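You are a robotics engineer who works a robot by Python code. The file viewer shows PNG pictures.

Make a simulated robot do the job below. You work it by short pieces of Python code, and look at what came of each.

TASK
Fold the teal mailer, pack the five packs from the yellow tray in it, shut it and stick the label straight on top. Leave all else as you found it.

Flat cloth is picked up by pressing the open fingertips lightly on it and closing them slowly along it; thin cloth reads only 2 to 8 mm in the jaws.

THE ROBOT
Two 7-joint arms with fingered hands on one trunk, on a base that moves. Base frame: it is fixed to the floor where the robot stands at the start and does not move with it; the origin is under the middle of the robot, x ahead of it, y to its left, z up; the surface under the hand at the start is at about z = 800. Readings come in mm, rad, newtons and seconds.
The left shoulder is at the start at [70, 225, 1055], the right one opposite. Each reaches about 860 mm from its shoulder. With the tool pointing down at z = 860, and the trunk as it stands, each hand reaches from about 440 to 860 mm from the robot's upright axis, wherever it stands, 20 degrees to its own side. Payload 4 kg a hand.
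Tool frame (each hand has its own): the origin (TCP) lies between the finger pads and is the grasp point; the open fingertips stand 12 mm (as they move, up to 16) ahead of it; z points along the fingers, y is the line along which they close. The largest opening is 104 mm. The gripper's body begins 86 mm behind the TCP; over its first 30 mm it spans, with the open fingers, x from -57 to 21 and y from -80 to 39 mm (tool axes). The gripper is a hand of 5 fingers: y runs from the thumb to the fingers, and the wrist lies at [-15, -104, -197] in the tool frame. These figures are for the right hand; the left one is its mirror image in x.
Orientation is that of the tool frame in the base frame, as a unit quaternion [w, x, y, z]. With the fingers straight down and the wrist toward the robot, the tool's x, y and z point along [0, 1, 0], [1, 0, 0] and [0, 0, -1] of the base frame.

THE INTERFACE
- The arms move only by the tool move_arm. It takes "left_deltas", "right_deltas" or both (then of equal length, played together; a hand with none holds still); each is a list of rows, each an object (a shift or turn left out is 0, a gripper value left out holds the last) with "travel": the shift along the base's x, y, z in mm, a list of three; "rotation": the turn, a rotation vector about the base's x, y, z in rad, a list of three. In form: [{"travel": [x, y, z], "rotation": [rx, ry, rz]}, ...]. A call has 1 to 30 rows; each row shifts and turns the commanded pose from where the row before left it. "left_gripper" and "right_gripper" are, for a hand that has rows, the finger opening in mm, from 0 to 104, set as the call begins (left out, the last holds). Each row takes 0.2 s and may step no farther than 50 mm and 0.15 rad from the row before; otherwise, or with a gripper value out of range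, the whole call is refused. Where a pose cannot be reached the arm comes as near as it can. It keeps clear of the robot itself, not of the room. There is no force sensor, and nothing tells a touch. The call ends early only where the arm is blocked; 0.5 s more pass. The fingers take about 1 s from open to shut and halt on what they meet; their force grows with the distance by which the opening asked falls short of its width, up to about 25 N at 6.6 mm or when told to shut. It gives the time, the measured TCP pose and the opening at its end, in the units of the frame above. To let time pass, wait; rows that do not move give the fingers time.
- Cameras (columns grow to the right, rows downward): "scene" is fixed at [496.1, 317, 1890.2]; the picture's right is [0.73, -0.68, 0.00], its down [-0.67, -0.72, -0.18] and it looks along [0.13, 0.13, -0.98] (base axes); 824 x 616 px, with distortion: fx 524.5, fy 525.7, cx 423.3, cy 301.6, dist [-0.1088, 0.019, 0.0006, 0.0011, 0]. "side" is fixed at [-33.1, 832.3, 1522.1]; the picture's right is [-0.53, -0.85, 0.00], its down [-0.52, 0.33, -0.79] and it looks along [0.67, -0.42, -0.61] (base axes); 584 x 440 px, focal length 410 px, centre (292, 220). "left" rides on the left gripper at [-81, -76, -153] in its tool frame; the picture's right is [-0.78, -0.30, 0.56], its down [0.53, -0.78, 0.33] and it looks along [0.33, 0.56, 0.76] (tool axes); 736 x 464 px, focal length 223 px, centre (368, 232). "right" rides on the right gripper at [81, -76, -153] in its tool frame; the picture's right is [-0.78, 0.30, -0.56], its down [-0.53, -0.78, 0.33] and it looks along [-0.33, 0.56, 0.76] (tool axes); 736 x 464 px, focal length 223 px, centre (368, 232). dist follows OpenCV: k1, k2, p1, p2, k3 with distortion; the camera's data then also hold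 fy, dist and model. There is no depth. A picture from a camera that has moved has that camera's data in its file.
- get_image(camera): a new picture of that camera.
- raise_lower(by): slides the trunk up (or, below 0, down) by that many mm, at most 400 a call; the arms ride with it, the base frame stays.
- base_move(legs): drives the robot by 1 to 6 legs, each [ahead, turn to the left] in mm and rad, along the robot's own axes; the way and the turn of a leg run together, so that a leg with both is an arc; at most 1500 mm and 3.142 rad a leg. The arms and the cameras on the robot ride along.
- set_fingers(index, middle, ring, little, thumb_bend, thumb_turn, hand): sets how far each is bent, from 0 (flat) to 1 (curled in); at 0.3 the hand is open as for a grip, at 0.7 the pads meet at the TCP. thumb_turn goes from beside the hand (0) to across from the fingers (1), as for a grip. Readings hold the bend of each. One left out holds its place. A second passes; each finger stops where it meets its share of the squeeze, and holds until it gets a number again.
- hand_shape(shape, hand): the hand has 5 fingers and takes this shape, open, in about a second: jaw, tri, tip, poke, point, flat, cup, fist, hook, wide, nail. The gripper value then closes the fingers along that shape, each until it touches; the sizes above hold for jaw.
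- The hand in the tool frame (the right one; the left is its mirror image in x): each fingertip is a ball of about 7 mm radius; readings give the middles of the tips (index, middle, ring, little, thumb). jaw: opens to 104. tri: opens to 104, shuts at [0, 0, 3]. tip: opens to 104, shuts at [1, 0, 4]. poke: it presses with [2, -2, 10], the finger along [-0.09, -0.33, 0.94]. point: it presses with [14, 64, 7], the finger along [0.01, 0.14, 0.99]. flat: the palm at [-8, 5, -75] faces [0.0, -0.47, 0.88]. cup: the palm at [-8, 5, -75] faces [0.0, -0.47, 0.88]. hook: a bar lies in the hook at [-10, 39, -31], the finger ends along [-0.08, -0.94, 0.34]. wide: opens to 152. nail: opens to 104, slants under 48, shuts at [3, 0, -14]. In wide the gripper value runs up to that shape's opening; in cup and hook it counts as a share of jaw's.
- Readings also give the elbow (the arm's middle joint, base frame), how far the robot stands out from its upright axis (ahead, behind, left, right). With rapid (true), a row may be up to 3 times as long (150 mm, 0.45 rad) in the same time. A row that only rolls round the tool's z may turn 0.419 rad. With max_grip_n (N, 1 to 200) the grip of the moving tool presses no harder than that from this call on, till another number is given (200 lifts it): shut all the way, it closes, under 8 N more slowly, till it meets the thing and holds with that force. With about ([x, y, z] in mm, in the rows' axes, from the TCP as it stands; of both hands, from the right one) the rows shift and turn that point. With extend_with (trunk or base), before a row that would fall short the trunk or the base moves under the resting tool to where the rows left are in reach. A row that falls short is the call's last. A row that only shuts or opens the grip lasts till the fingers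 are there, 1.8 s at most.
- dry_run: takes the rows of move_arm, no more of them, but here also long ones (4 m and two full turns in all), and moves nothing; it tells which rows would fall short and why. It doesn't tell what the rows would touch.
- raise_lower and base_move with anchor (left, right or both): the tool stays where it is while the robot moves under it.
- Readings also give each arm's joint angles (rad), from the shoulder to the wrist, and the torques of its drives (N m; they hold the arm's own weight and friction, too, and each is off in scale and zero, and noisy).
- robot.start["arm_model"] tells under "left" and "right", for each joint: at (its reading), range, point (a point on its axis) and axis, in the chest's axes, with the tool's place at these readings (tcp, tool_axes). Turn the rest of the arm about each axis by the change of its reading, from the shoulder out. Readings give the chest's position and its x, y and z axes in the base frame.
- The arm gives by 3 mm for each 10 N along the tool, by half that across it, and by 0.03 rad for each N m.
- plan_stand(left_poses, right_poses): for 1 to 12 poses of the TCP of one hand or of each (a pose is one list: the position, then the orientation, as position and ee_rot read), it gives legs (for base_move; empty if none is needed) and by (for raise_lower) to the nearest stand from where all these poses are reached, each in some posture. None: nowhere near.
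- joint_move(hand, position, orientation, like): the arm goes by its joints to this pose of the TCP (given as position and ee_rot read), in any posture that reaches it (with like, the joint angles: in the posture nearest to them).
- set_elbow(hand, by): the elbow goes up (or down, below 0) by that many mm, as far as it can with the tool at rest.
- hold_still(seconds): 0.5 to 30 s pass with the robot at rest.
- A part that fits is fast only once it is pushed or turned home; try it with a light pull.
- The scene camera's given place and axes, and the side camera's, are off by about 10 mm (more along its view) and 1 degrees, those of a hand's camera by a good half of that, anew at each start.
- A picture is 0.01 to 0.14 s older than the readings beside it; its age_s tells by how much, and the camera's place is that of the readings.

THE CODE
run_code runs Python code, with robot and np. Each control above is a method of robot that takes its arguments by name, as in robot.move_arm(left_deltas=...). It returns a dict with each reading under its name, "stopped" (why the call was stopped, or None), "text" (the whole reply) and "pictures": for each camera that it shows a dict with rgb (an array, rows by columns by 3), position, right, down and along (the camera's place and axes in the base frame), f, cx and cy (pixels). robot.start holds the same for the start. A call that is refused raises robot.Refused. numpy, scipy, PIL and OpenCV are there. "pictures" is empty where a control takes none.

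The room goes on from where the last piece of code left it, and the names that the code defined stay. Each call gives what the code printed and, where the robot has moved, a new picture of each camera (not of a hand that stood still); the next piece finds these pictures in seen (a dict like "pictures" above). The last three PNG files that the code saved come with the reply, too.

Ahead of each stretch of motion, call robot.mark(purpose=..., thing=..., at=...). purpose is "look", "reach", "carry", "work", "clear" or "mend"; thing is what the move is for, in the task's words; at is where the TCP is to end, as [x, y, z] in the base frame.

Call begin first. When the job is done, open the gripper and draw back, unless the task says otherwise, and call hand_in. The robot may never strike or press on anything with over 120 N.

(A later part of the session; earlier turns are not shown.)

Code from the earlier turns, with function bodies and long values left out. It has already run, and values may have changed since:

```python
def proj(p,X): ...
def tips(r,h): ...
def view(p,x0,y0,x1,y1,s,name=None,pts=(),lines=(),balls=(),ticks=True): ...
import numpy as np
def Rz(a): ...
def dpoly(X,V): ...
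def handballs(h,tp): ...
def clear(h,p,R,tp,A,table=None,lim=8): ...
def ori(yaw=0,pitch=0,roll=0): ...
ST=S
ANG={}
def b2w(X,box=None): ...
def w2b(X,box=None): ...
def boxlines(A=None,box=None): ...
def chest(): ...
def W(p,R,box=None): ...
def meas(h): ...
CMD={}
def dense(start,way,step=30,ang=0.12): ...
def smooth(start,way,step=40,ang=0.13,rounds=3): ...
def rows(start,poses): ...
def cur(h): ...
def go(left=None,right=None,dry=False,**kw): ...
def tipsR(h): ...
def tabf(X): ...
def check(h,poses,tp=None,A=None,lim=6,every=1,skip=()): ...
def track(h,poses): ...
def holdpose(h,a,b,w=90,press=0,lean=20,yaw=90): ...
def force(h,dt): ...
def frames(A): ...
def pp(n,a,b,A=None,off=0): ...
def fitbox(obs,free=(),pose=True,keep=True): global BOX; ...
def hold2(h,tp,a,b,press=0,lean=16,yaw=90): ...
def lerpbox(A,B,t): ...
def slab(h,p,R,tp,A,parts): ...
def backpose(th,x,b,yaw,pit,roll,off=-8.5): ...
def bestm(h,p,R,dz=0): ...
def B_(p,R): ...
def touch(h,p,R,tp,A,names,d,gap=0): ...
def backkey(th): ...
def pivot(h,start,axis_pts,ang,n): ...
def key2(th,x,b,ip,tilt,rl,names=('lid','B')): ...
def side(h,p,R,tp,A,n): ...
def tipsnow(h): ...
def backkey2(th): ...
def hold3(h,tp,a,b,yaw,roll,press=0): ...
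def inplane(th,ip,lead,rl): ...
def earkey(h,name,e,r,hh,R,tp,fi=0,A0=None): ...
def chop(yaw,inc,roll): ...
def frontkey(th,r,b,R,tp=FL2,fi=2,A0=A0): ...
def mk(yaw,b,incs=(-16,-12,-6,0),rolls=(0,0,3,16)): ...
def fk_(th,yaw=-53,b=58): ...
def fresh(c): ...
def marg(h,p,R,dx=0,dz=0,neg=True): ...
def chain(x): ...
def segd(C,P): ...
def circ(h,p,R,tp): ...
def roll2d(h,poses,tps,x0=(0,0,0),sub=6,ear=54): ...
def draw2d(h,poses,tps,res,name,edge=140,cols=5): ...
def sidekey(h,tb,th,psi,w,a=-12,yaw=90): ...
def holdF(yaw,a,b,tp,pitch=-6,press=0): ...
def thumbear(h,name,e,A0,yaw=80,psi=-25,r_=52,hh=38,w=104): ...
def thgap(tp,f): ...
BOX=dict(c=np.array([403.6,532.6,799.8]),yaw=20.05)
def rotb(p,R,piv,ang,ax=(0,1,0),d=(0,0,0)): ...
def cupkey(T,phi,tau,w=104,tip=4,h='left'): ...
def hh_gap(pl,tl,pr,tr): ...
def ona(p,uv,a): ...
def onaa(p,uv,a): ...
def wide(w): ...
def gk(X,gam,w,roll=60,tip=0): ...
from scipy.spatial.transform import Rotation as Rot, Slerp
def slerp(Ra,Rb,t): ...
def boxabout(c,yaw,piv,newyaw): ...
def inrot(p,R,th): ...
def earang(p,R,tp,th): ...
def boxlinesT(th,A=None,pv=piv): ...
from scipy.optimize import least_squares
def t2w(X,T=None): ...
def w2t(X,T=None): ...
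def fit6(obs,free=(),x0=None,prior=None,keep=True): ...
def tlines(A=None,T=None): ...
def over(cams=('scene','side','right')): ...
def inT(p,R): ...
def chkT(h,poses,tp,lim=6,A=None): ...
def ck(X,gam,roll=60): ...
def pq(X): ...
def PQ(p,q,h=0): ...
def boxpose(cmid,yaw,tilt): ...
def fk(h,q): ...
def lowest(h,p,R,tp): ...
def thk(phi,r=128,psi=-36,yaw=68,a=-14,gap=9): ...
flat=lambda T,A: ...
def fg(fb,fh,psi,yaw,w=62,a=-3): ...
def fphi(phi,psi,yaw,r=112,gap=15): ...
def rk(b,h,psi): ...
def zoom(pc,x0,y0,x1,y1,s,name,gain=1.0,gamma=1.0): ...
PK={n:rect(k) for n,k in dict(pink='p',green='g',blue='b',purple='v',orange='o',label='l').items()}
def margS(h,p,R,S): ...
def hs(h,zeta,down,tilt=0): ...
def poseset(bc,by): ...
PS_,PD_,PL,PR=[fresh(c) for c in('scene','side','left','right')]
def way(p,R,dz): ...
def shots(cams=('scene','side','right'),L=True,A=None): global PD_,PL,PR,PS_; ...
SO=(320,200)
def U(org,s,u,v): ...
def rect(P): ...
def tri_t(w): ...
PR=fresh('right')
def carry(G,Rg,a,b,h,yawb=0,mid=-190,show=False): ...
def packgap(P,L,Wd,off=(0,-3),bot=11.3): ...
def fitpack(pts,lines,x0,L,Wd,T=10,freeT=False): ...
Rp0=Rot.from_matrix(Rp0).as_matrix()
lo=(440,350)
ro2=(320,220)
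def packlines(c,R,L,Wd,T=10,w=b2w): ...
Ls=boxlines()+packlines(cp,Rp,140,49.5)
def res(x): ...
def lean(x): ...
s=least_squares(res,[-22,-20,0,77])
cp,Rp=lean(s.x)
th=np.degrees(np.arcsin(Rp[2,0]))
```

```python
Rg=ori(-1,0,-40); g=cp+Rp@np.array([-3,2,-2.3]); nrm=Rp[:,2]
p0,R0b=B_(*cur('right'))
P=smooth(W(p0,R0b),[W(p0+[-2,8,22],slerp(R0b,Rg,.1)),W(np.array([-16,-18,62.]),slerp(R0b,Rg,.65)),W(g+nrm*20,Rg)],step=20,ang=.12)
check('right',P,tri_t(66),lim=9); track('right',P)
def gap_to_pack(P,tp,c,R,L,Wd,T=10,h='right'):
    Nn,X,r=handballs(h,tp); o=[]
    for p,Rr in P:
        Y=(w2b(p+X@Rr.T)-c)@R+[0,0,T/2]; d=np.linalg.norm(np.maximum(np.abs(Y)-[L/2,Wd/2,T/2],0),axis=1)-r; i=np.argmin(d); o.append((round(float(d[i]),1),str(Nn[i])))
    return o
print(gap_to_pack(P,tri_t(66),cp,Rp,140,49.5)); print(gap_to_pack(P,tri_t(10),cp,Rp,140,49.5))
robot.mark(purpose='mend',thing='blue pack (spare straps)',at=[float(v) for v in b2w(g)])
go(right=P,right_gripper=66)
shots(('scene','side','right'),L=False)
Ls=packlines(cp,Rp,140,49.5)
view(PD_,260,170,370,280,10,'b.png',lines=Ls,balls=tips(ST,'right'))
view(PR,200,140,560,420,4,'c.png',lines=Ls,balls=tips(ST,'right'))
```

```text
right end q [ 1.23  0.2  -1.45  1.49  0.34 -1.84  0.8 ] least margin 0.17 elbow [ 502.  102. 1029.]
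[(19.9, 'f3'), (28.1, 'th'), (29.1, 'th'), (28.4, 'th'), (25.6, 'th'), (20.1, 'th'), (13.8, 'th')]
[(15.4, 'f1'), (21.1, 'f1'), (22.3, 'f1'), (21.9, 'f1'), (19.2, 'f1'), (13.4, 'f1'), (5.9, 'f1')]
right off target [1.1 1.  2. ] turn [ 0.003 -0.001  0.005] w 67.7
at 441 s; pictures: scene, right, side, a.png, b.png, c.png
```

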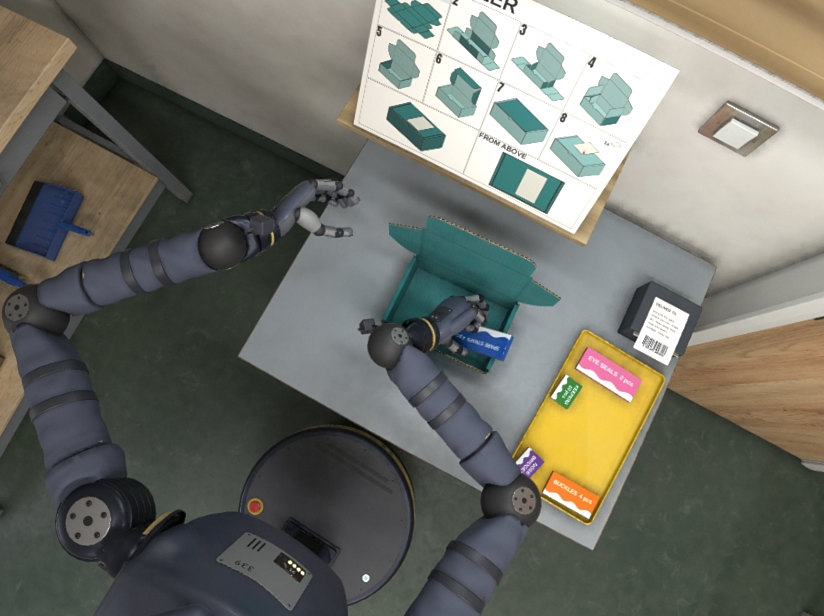

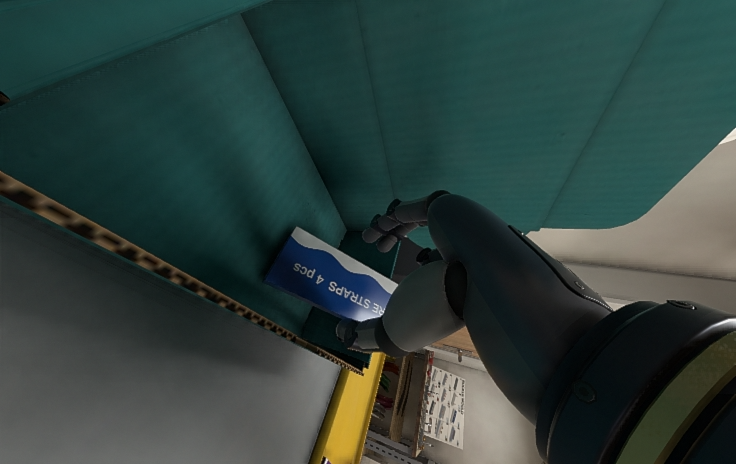

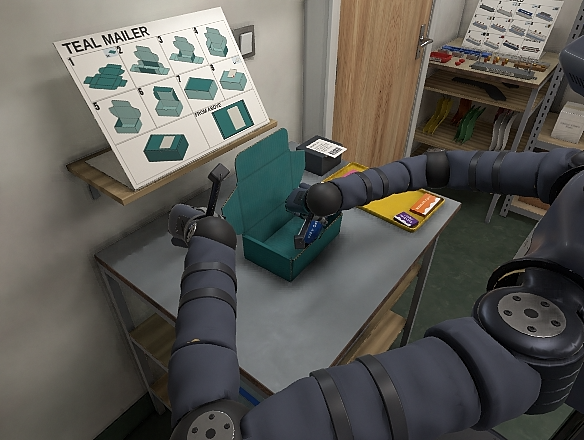

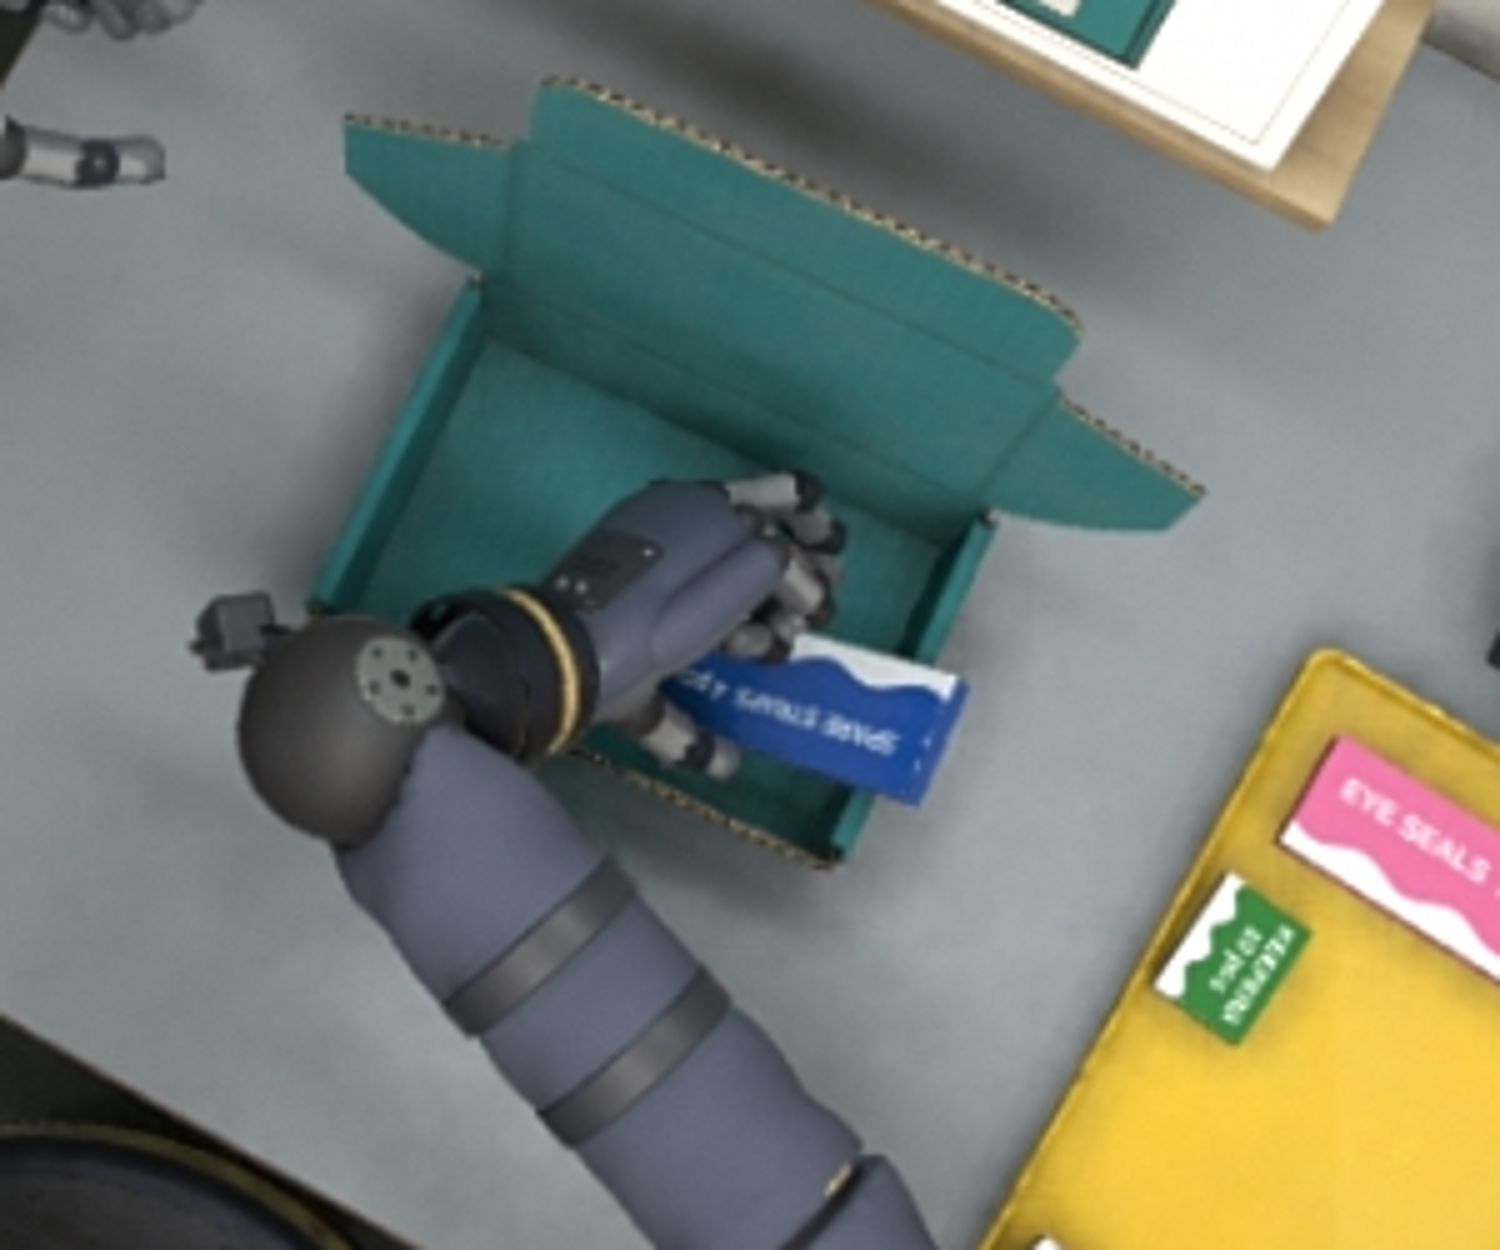

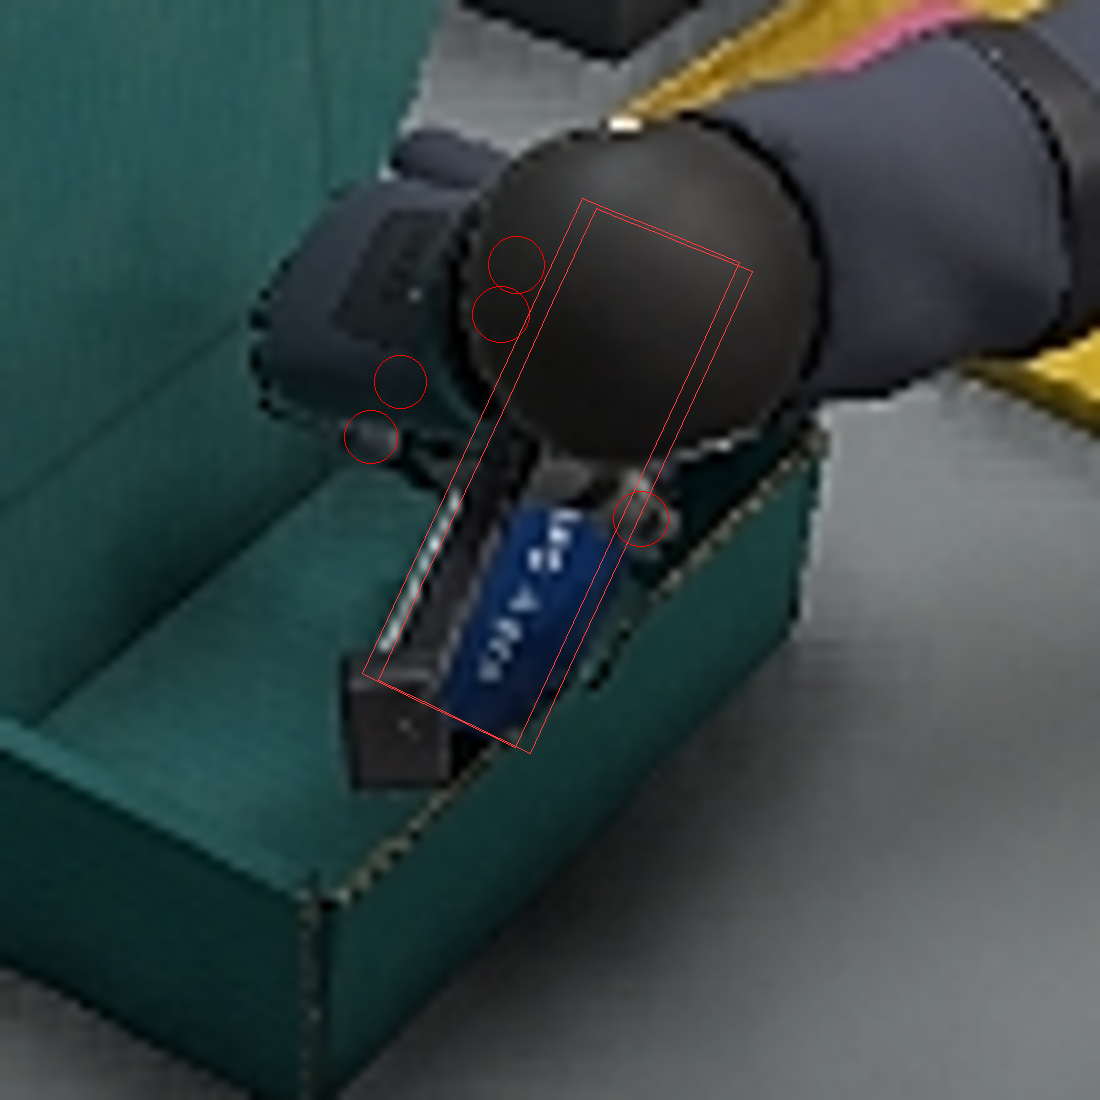

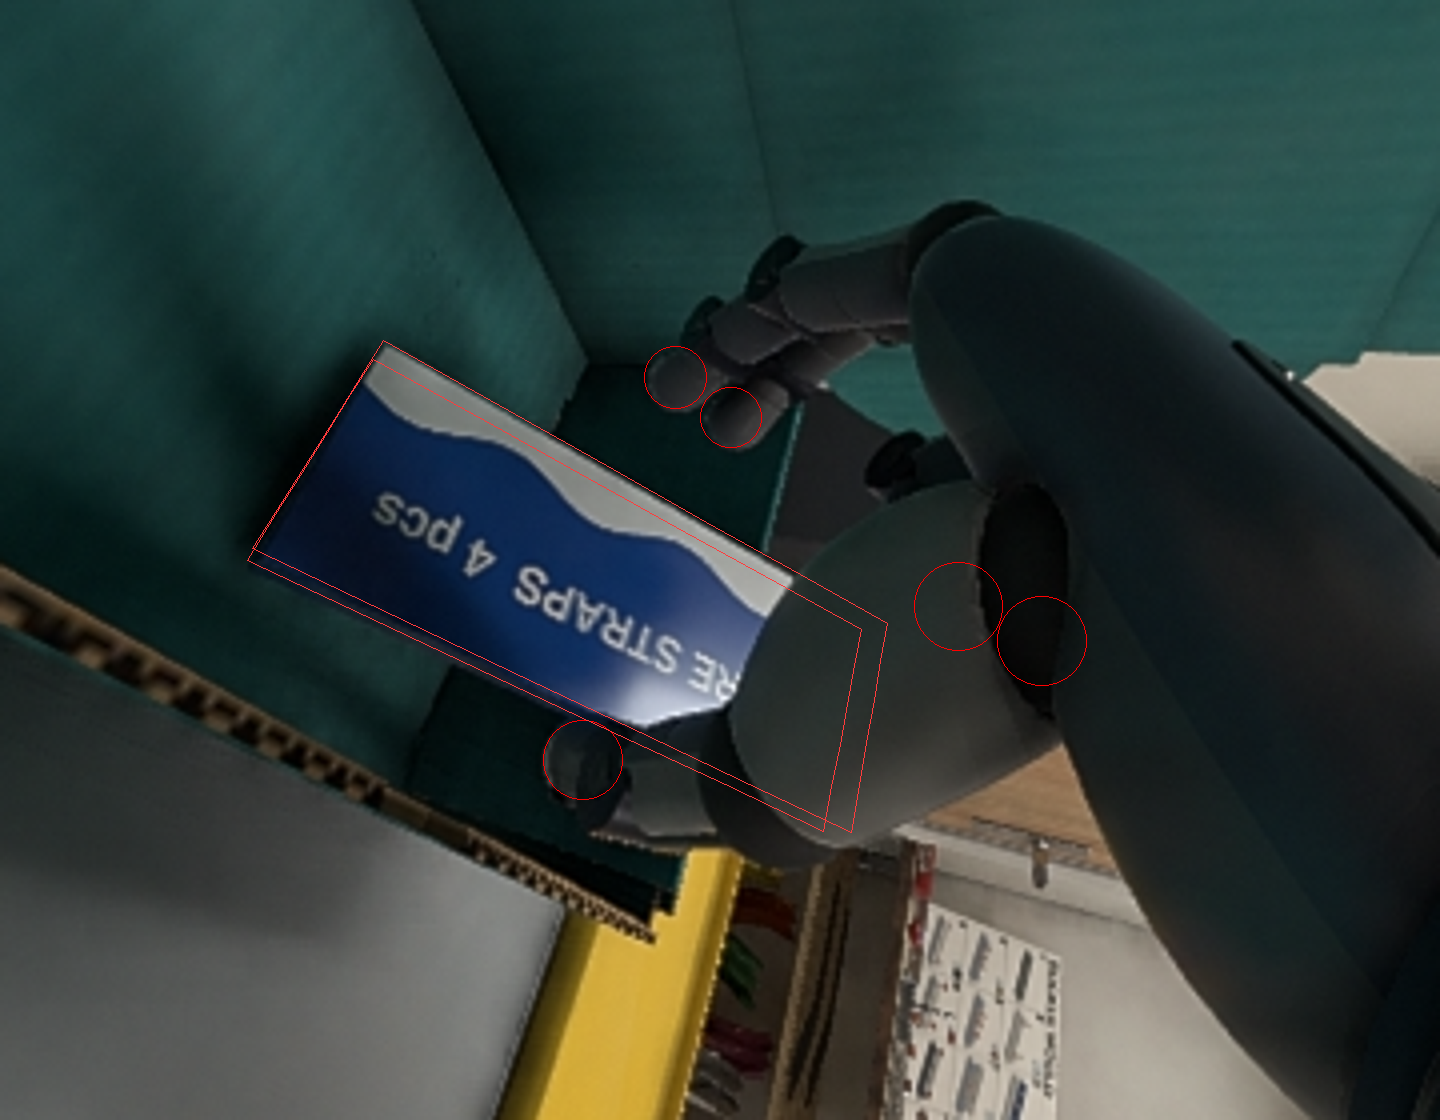

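```python
print(type(CMD['right']))
CMD['right']=(CMD['right'][0]+[0,0,1.8],CMD['right'][1])
g=cp+Rp@np.array([-3,2,-2.8])
go(right=[W(g+nrm*8,Rg),W(g,Rg)])
go(right=[W(g,Rg)],right_gripper=0,max_grip_n=8)
print(ST['time'],ST['right_fingertips'],((w2b(tips(ST,'right'))-cp)@Rp).round(1))
PR=fresh('right'); view(PR,200,140,560,420,4,'c.png',lines=Ls,balls=tips(ST,'right'))
```

```text
<class 'tuple'>
right off target [ 0.3  0.6 -1.9] turn [0.004 0.001 0.005] w 67.7
right off target [ 0.2  0.5 -1.9] turn [0.004 0.001 0.005] w 44.8
443.5 [[9.2, 26.1, 3.7], [-7.9, 27.1, 4.0], [-25.0, -7.0, -56.3], [-36.2, -7.9, -61.7], [0.1, -35.7, 3.1]] [[-14.4  28.4  -6.4]
 [  2.6  29.5  -8.4]
 [ 25.9  -4.9  49.6]
 [ 37.6  -5.7  53.9]
 [ -4.8 -33.3  -7.1]]
at 443 s; pictures: scene, right, side, c.png
```

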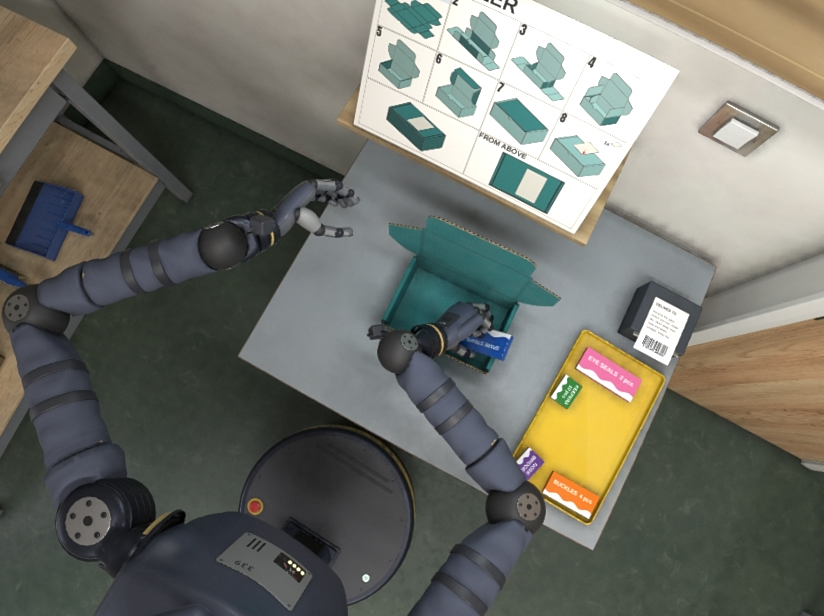

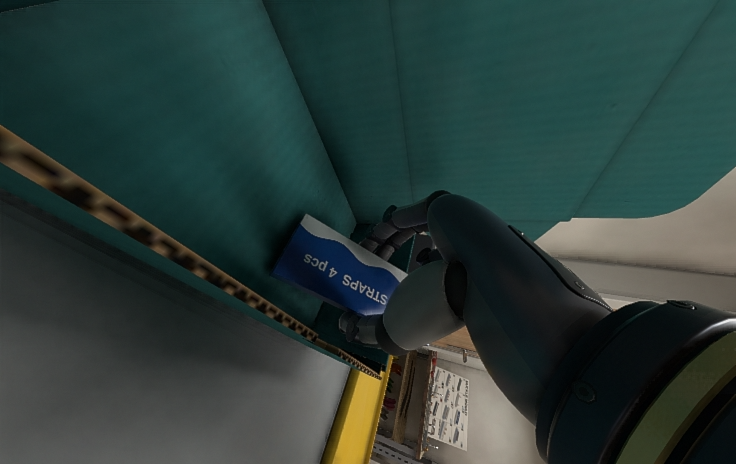

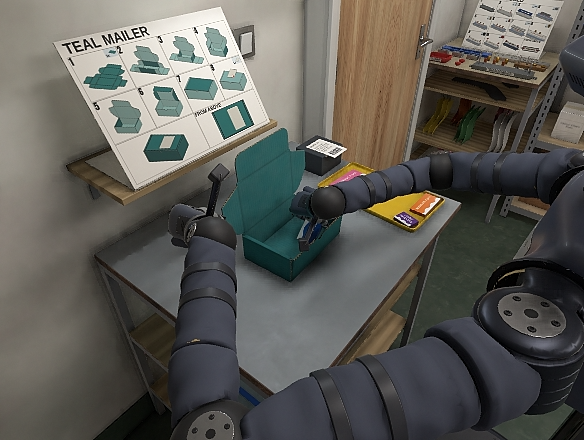

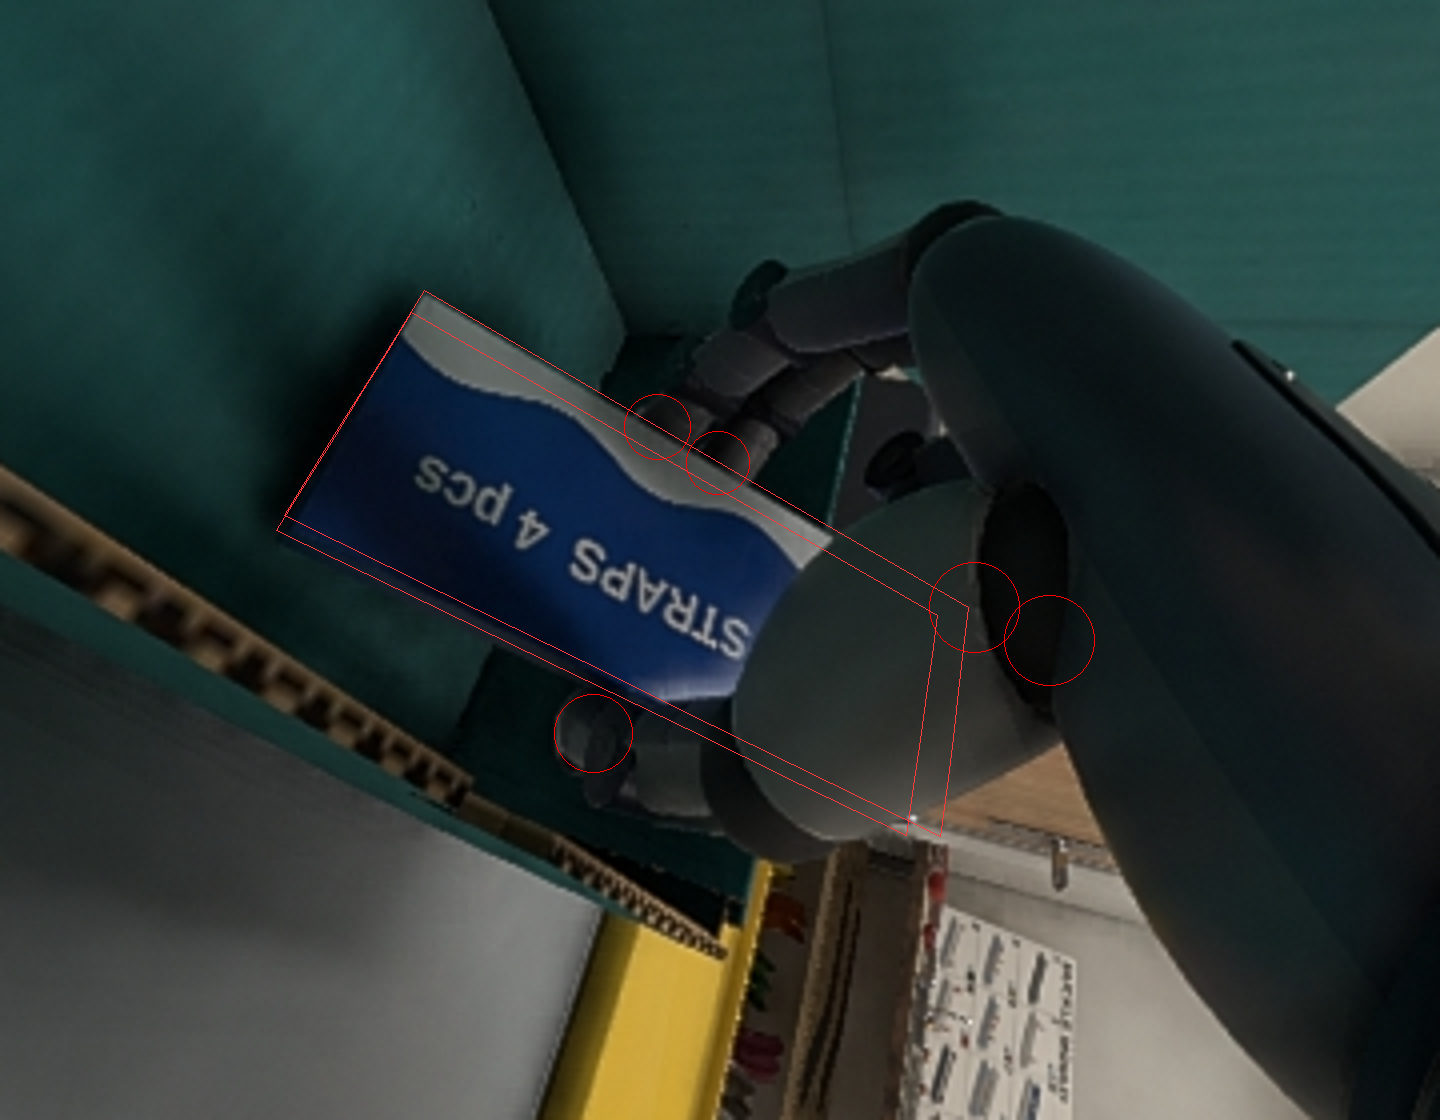

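```python
ph,Rh=W(g,Rg); ph,Rh=B_(ph,Rh)
cp2=cp+[-2,0,0]
rel=(Rp.T@(ph-cp2),Rp.T@Rh)
def packR(th): t=np.radians(th); return np.c_[[0,-np.cos(t),np.sin(t)],[1,0,0],[0,np.sin(t),np.cos(t)]]
hp=lambda c,R:W(np.array(c,float)+R@rel[0],R@rel[1])
P=smooth(W(ph,Rh),[hp(cp2+[0,5,6],Rp),hp((-18,-25,60),packR(32)),hp((-14,0,40),packR(10)),hp((-13,0,24),packR(0))],step=18,ang=.11)+[hp((-13,0,17.5),packR(0))]
check('right',P,tri_t(50),lim=8); track('right',P); print(len(P),B_(*P[-1])[0])
robot.mark(purpose='mend',thing='blue pack (spare straps)',at=[float(v) for v in P[-1][0]])
go(right=P)
print(ST['right_fingertips'],w2b(tips(ST,'right')).round(1))
shots(('scene','side','right'),L=False)
```

```text
7 [(7.5, 'f1', 'floor')]
8 [(1.0, 'f1', 'floor'), (3.0, 'f1', 'TABLE'), (3.1, 'th', 'floor'), (3.2, 'f0', 'floor'), (5.1, 'th', 'TABLE'), (5.2, 'f0', 'TABLE')]
right end q [ 0.98  0.37 -1.14  1.58  0.54 -1.28  0.99] least margin 0.2 elbow [476.  32. 967.]
9 [-9.00050959  3.03159522 14.73224659]
right off target [0.3 2.1 1.1] turn [-0.001 -0.001  0.002] w 42.7
[[7.8, 25.9, 4.2], [-9.0, 26.5, 3.4], [-24.6, -4.6, -66.2], [-37.5, -5.7, -70.6], [0.1, -35.7, 3.1]] [[ 18.   13.2  12.5]
 [ 18.7  -3.6  11.7]
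 [-12.5 -26.   79.3]
 [-13.6 -39.3  82.5]
 [-43.6   5.1  12.6]]
at 446 s; pictures: scene, right, side, a.png, b.png, c.png
```

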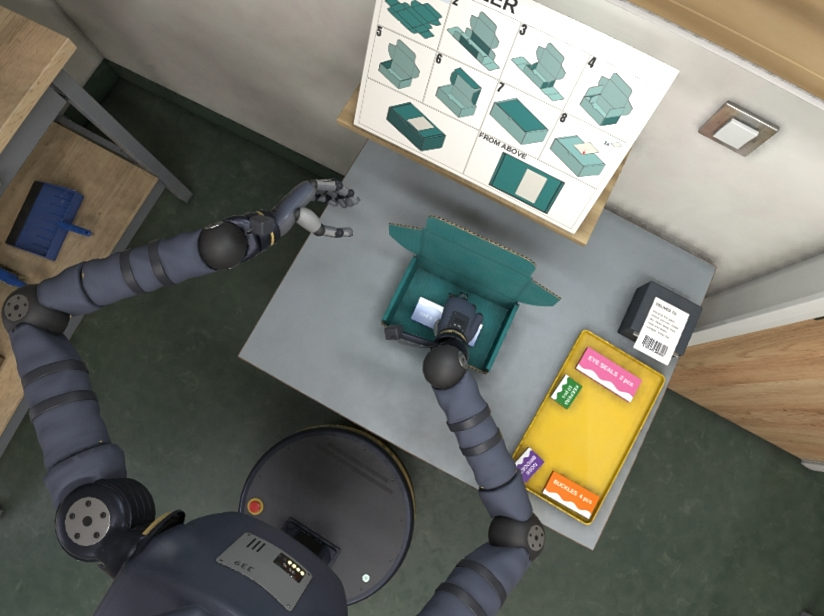

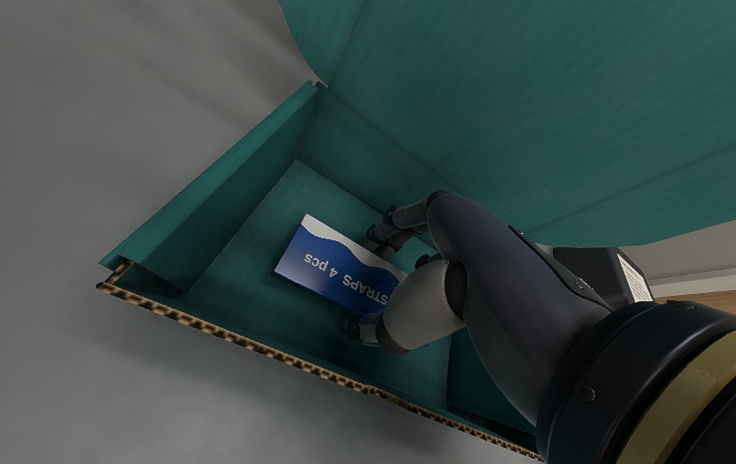

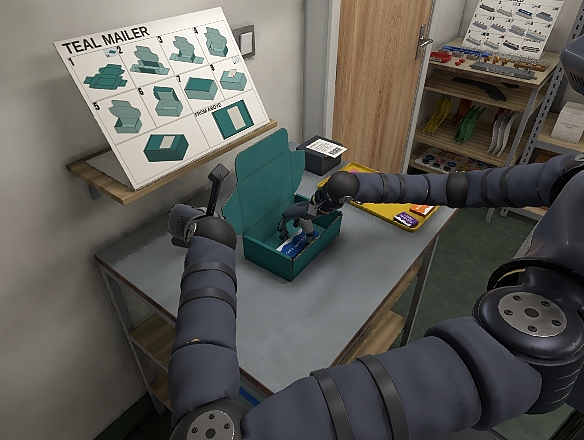

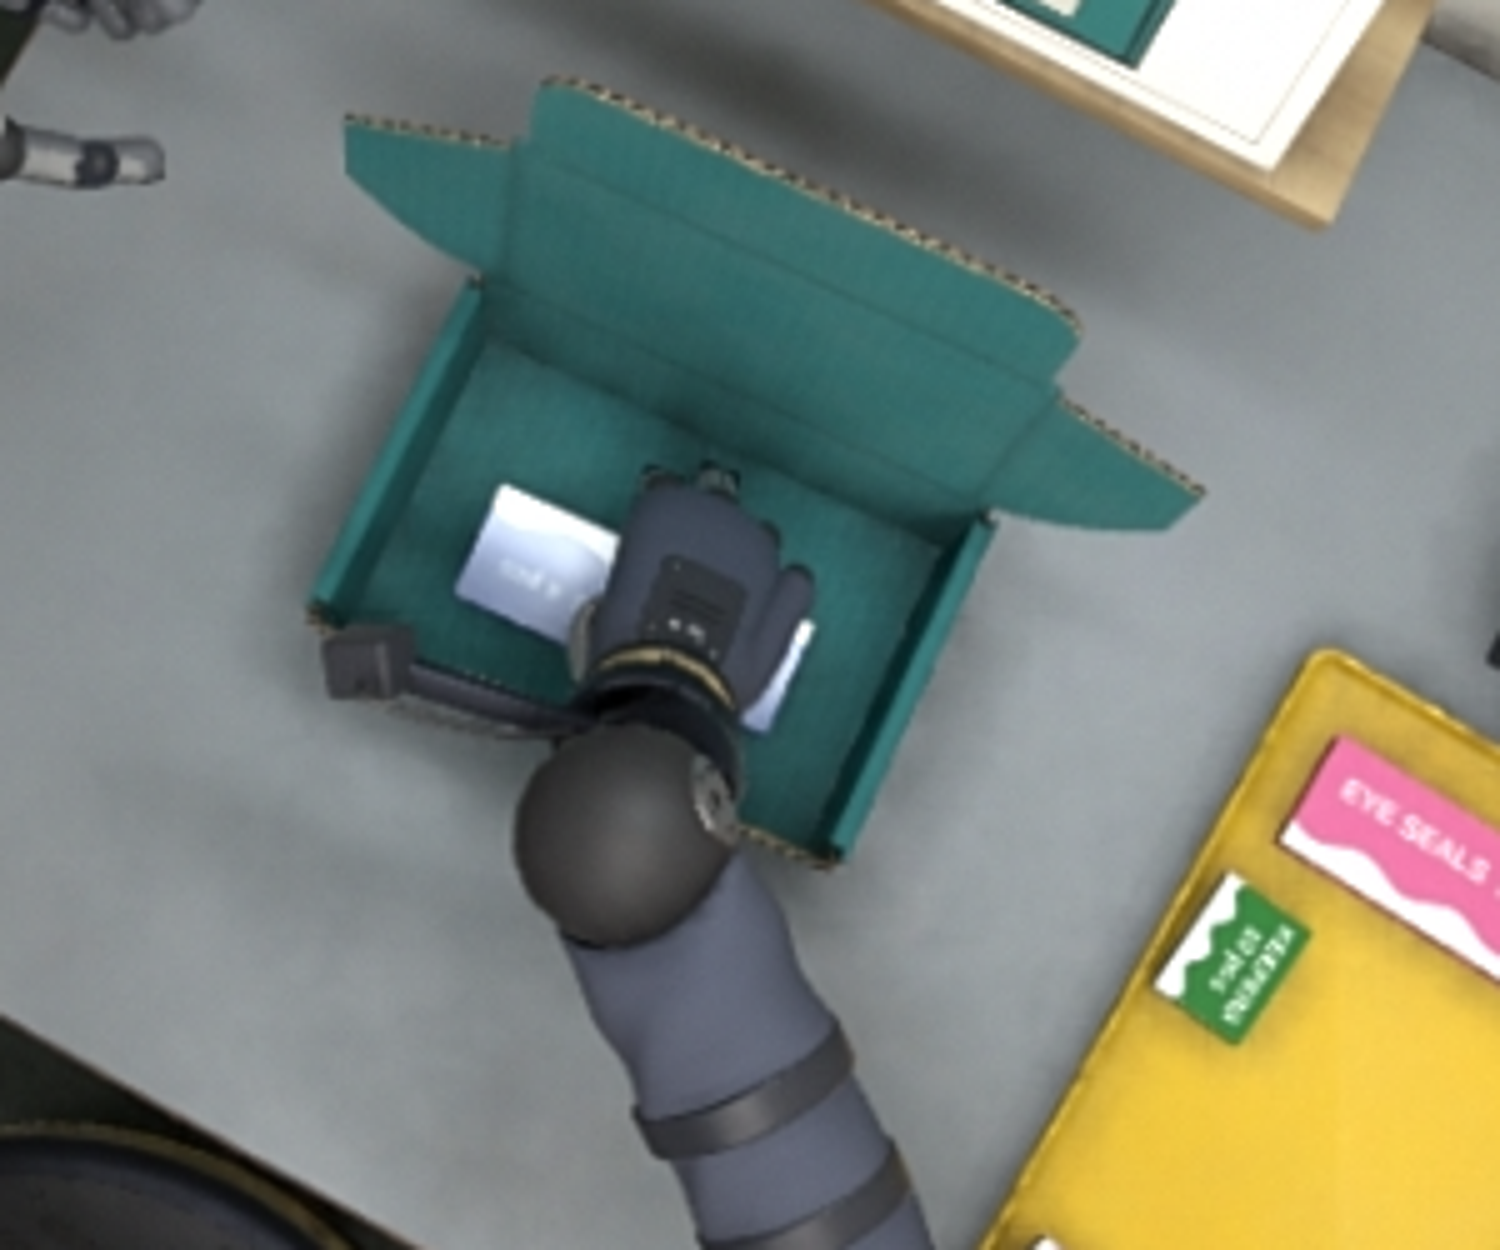

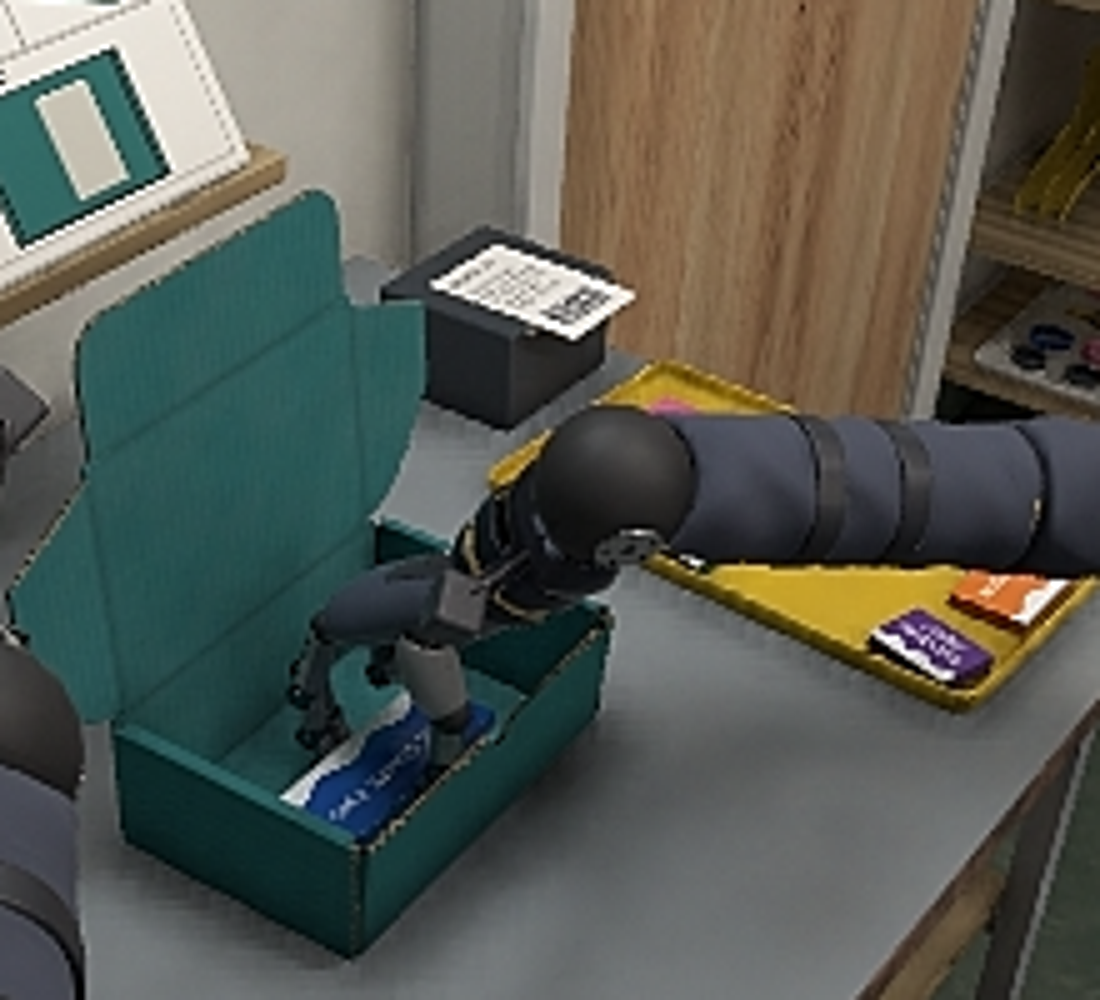

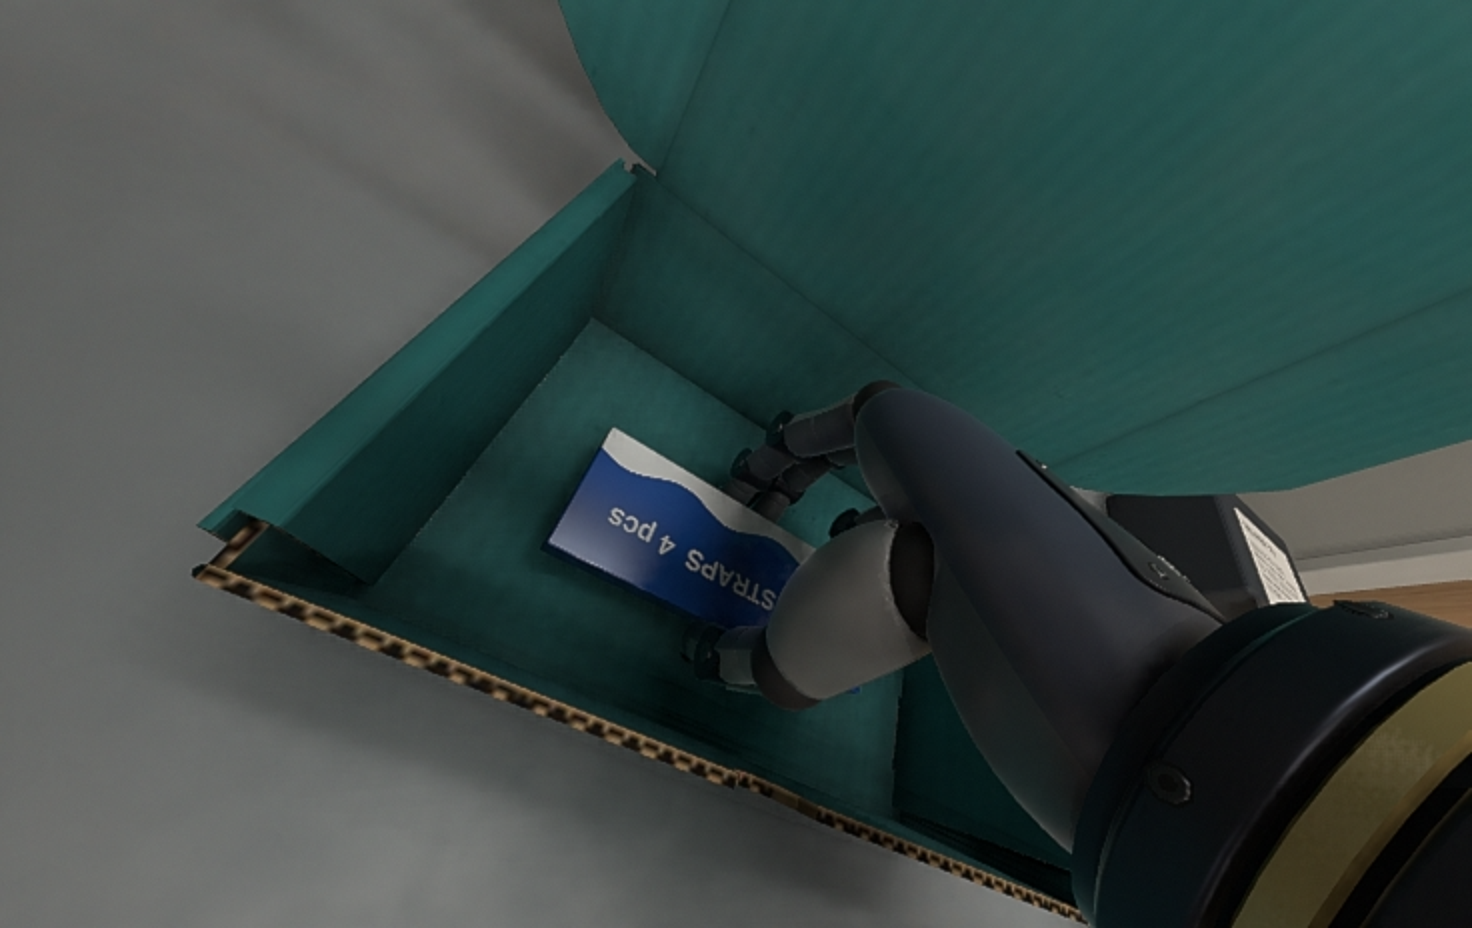

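```python
LB=PK['label']; la=LB['ang']
LABV=np.array([LB['c']+Rz(la)@np.array([x*LB['L']/2,y*LB['Wd']/2,0]) for x,y in((-1,-1),(1,-1),(1,1),(-1,1))])
def gap_poly(P,tp,V,h='right'):
    Nn,X,r=handballs(h,tp); o=[]
    for p,Rr in P:
        d=dpoly(p+X@Rr.T,V)-r; i=np.argmin(d); o.append((round(float(d[i]),1),str(Nn[i])))
    return min(o)
Cp=np.array([820.7,94.2,0]); e=Rz(15.8)@[1,0,0]
for w,back in ((64,0),(80,8),(92,14),(104,20),(104,22)):
    G=Cp-e*back+[0,0,814]; Rg=ori(15.8,.8)
    print(w,back,'tip gap',w/2-back-26,gap_poly([(G+[0,0,z],Rg) for z in range(0,90,4)],tri_t(w),LABV),gap_poly([(G+[0,0,z]-e*z*.4,Rg) for z in range(0,90,4)],tri_t(w),LABV),gap_poly([(G+[0,0,z],Rg) for z in range(0,90,4)],tri_t(51),LABV))
view(PS_,560,270,720,420,8,'a.png',lines=[np.r_[LABV,LABV[:1]]])
view(PD_,295,125,385,195,12,'b.png',lines=[np.r_[LABV,LABV[:1]]])
```

```text
64 0 tip gap 6.0 (-8.0, 'f1') (0.9, 'f1') (-5.0, 'f1')
80 8 tip gap 6.0 (-3.6, 'f1') (4.5, 'f1') (2.9, 'f1')
92 14 tip gap 6.0 (0.7, 'f1') (7.9, 'f1') (8.9, 'f1')
104 20 tip gap 6.0 (5.4, 'f1') (12.0, 'f1') (14.9, 'f1')
104 22 tip gap 4.0 (7.4, 'f1') (13.9, 'f1') (16.8, 'f1')
at 446 s; pictures: a.png, b.png
```

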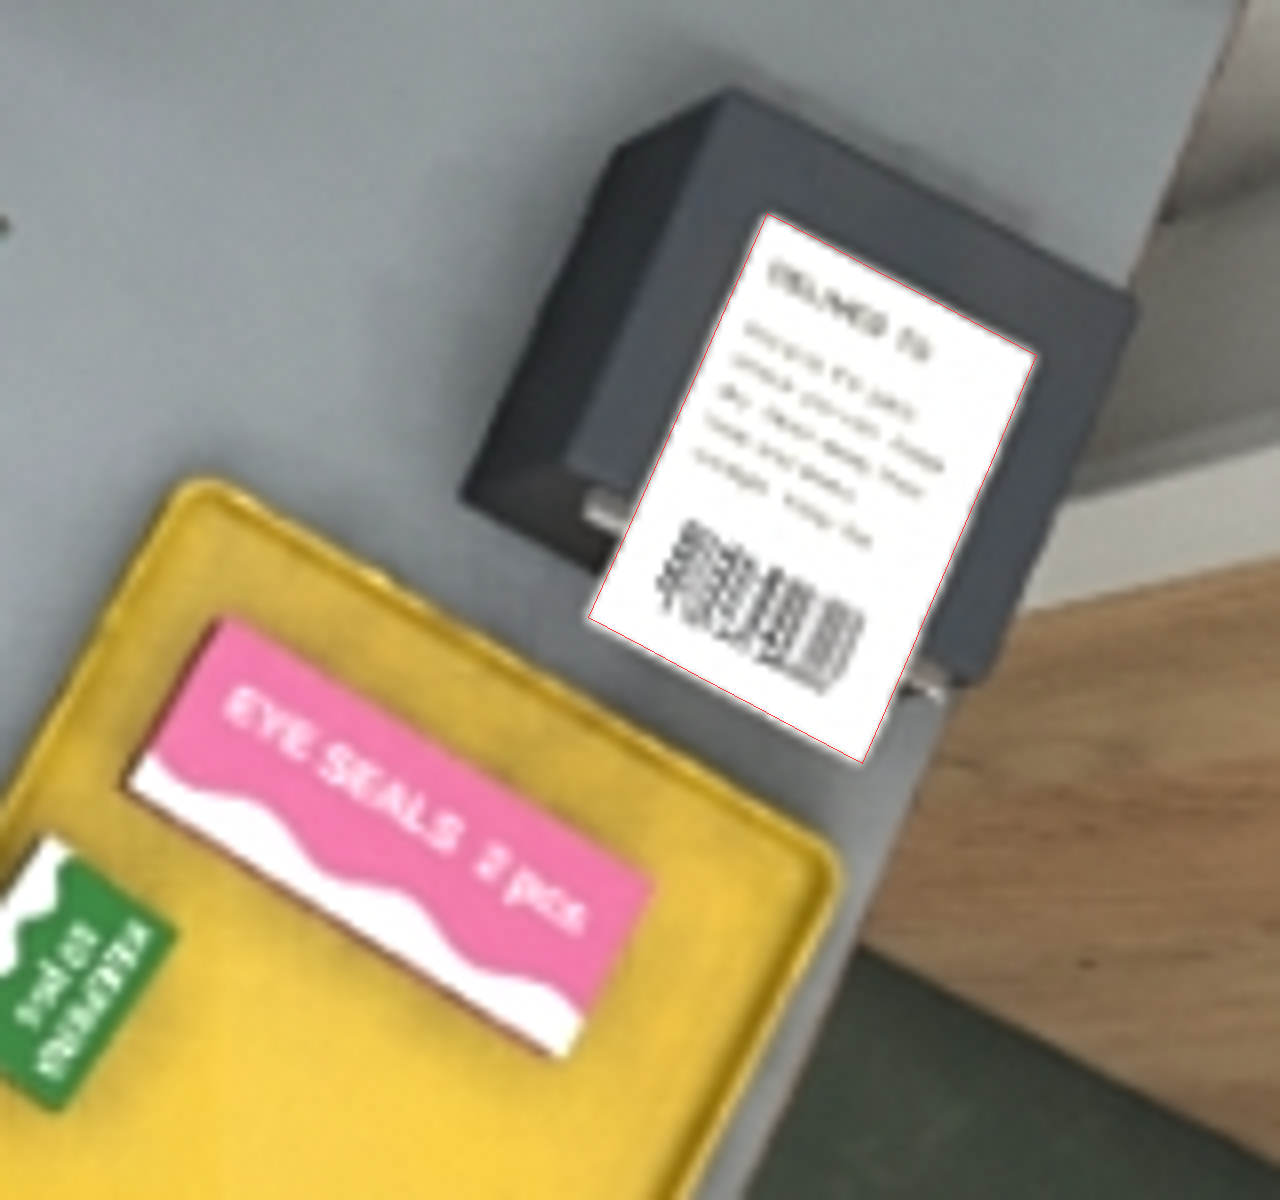

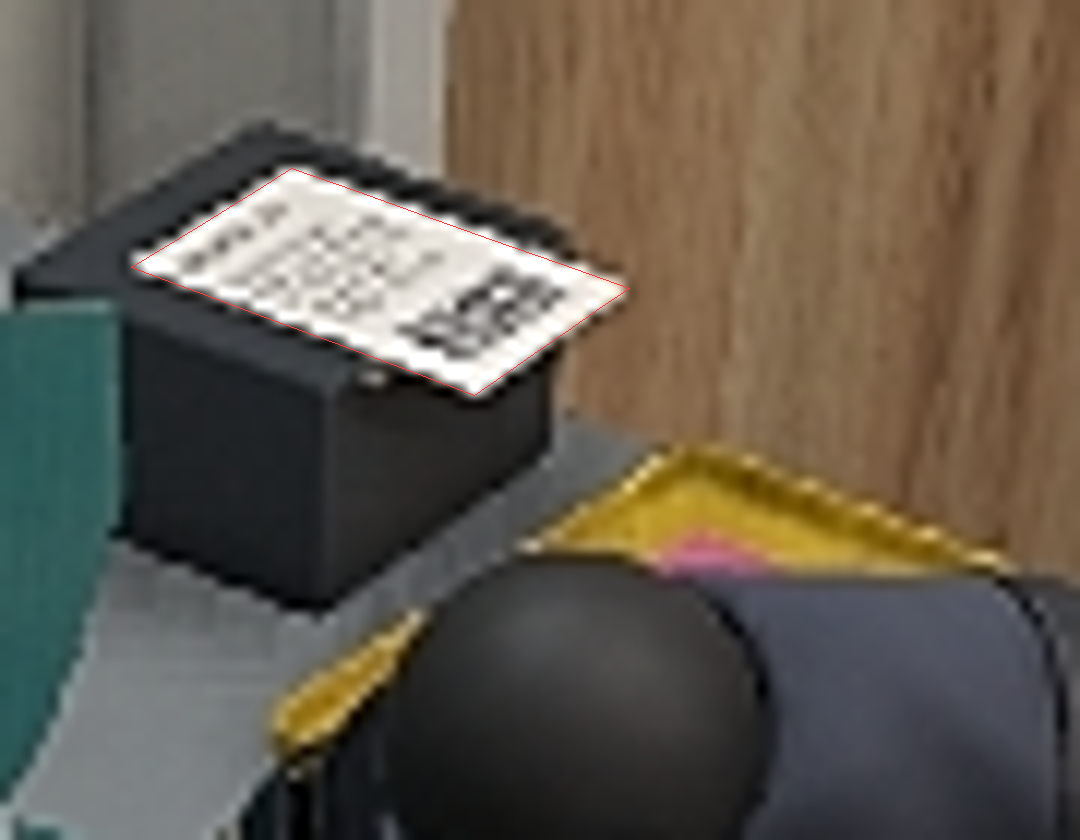

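```python
def leave(pre,Rpre,mid=-190,amid=-25):
    p,R=cur('right'); pb,Rb=B_(p,R); Rv=Rz(BOX['yaw'])@ori(0,0)
    way=[(b2w(np.array([pb[0],pb[1],112.])),Rv),(b2w(np.array([amid,mid,115.])),slerp(Rv,Rpre,.7)),(pre+[0,0,25],Rpre),(pre,Rpre)]
    return [(p,R),(p+[0,0,1],R)]+smooth((p+[0,0,1],R),way,step=42,ang=.13)
Gp=Cp-e*16+[0,0,814.5]; Rgp=ori(15.8,.8)
P=leave(Gp+[0,0,45]-e*18,Rgp,amid=-10); check('right',P[2:],tri_t(64),lim=9); track('right',P); print(gap_poly(P,tri_t(64),LABV))
robot.mark(purpose='reach',thing='pink pack (eye seals)',at=[float(v) for v in Gp])
go(right=P,right_gripper=64)
shots(('scene','side','right'),L=False)
PKL=packlines(np.r_[Cp[:2],814],Rz(105.8),129.7,51.5,w=lambda v:v)
view(PR,150,60,650,420,3,'c.png',lines=PKL+[np.r_[LABV,LABV[:1]]],balls=tips(ST,'right'))
```

```text
right end q [ 0.96  0.93 -0.91  1.46  0.93 -1.08  0.46] least margin 0.49 elbow [ 437. -138. 1029.]
(30.8, 'f1')
right off target [-3.1  1.7 -1.7] turn [-0.002 -0.003  0.005] w 66.4
at 450 s; pictures: scene, right, side, a.png, b.png, c.png
```

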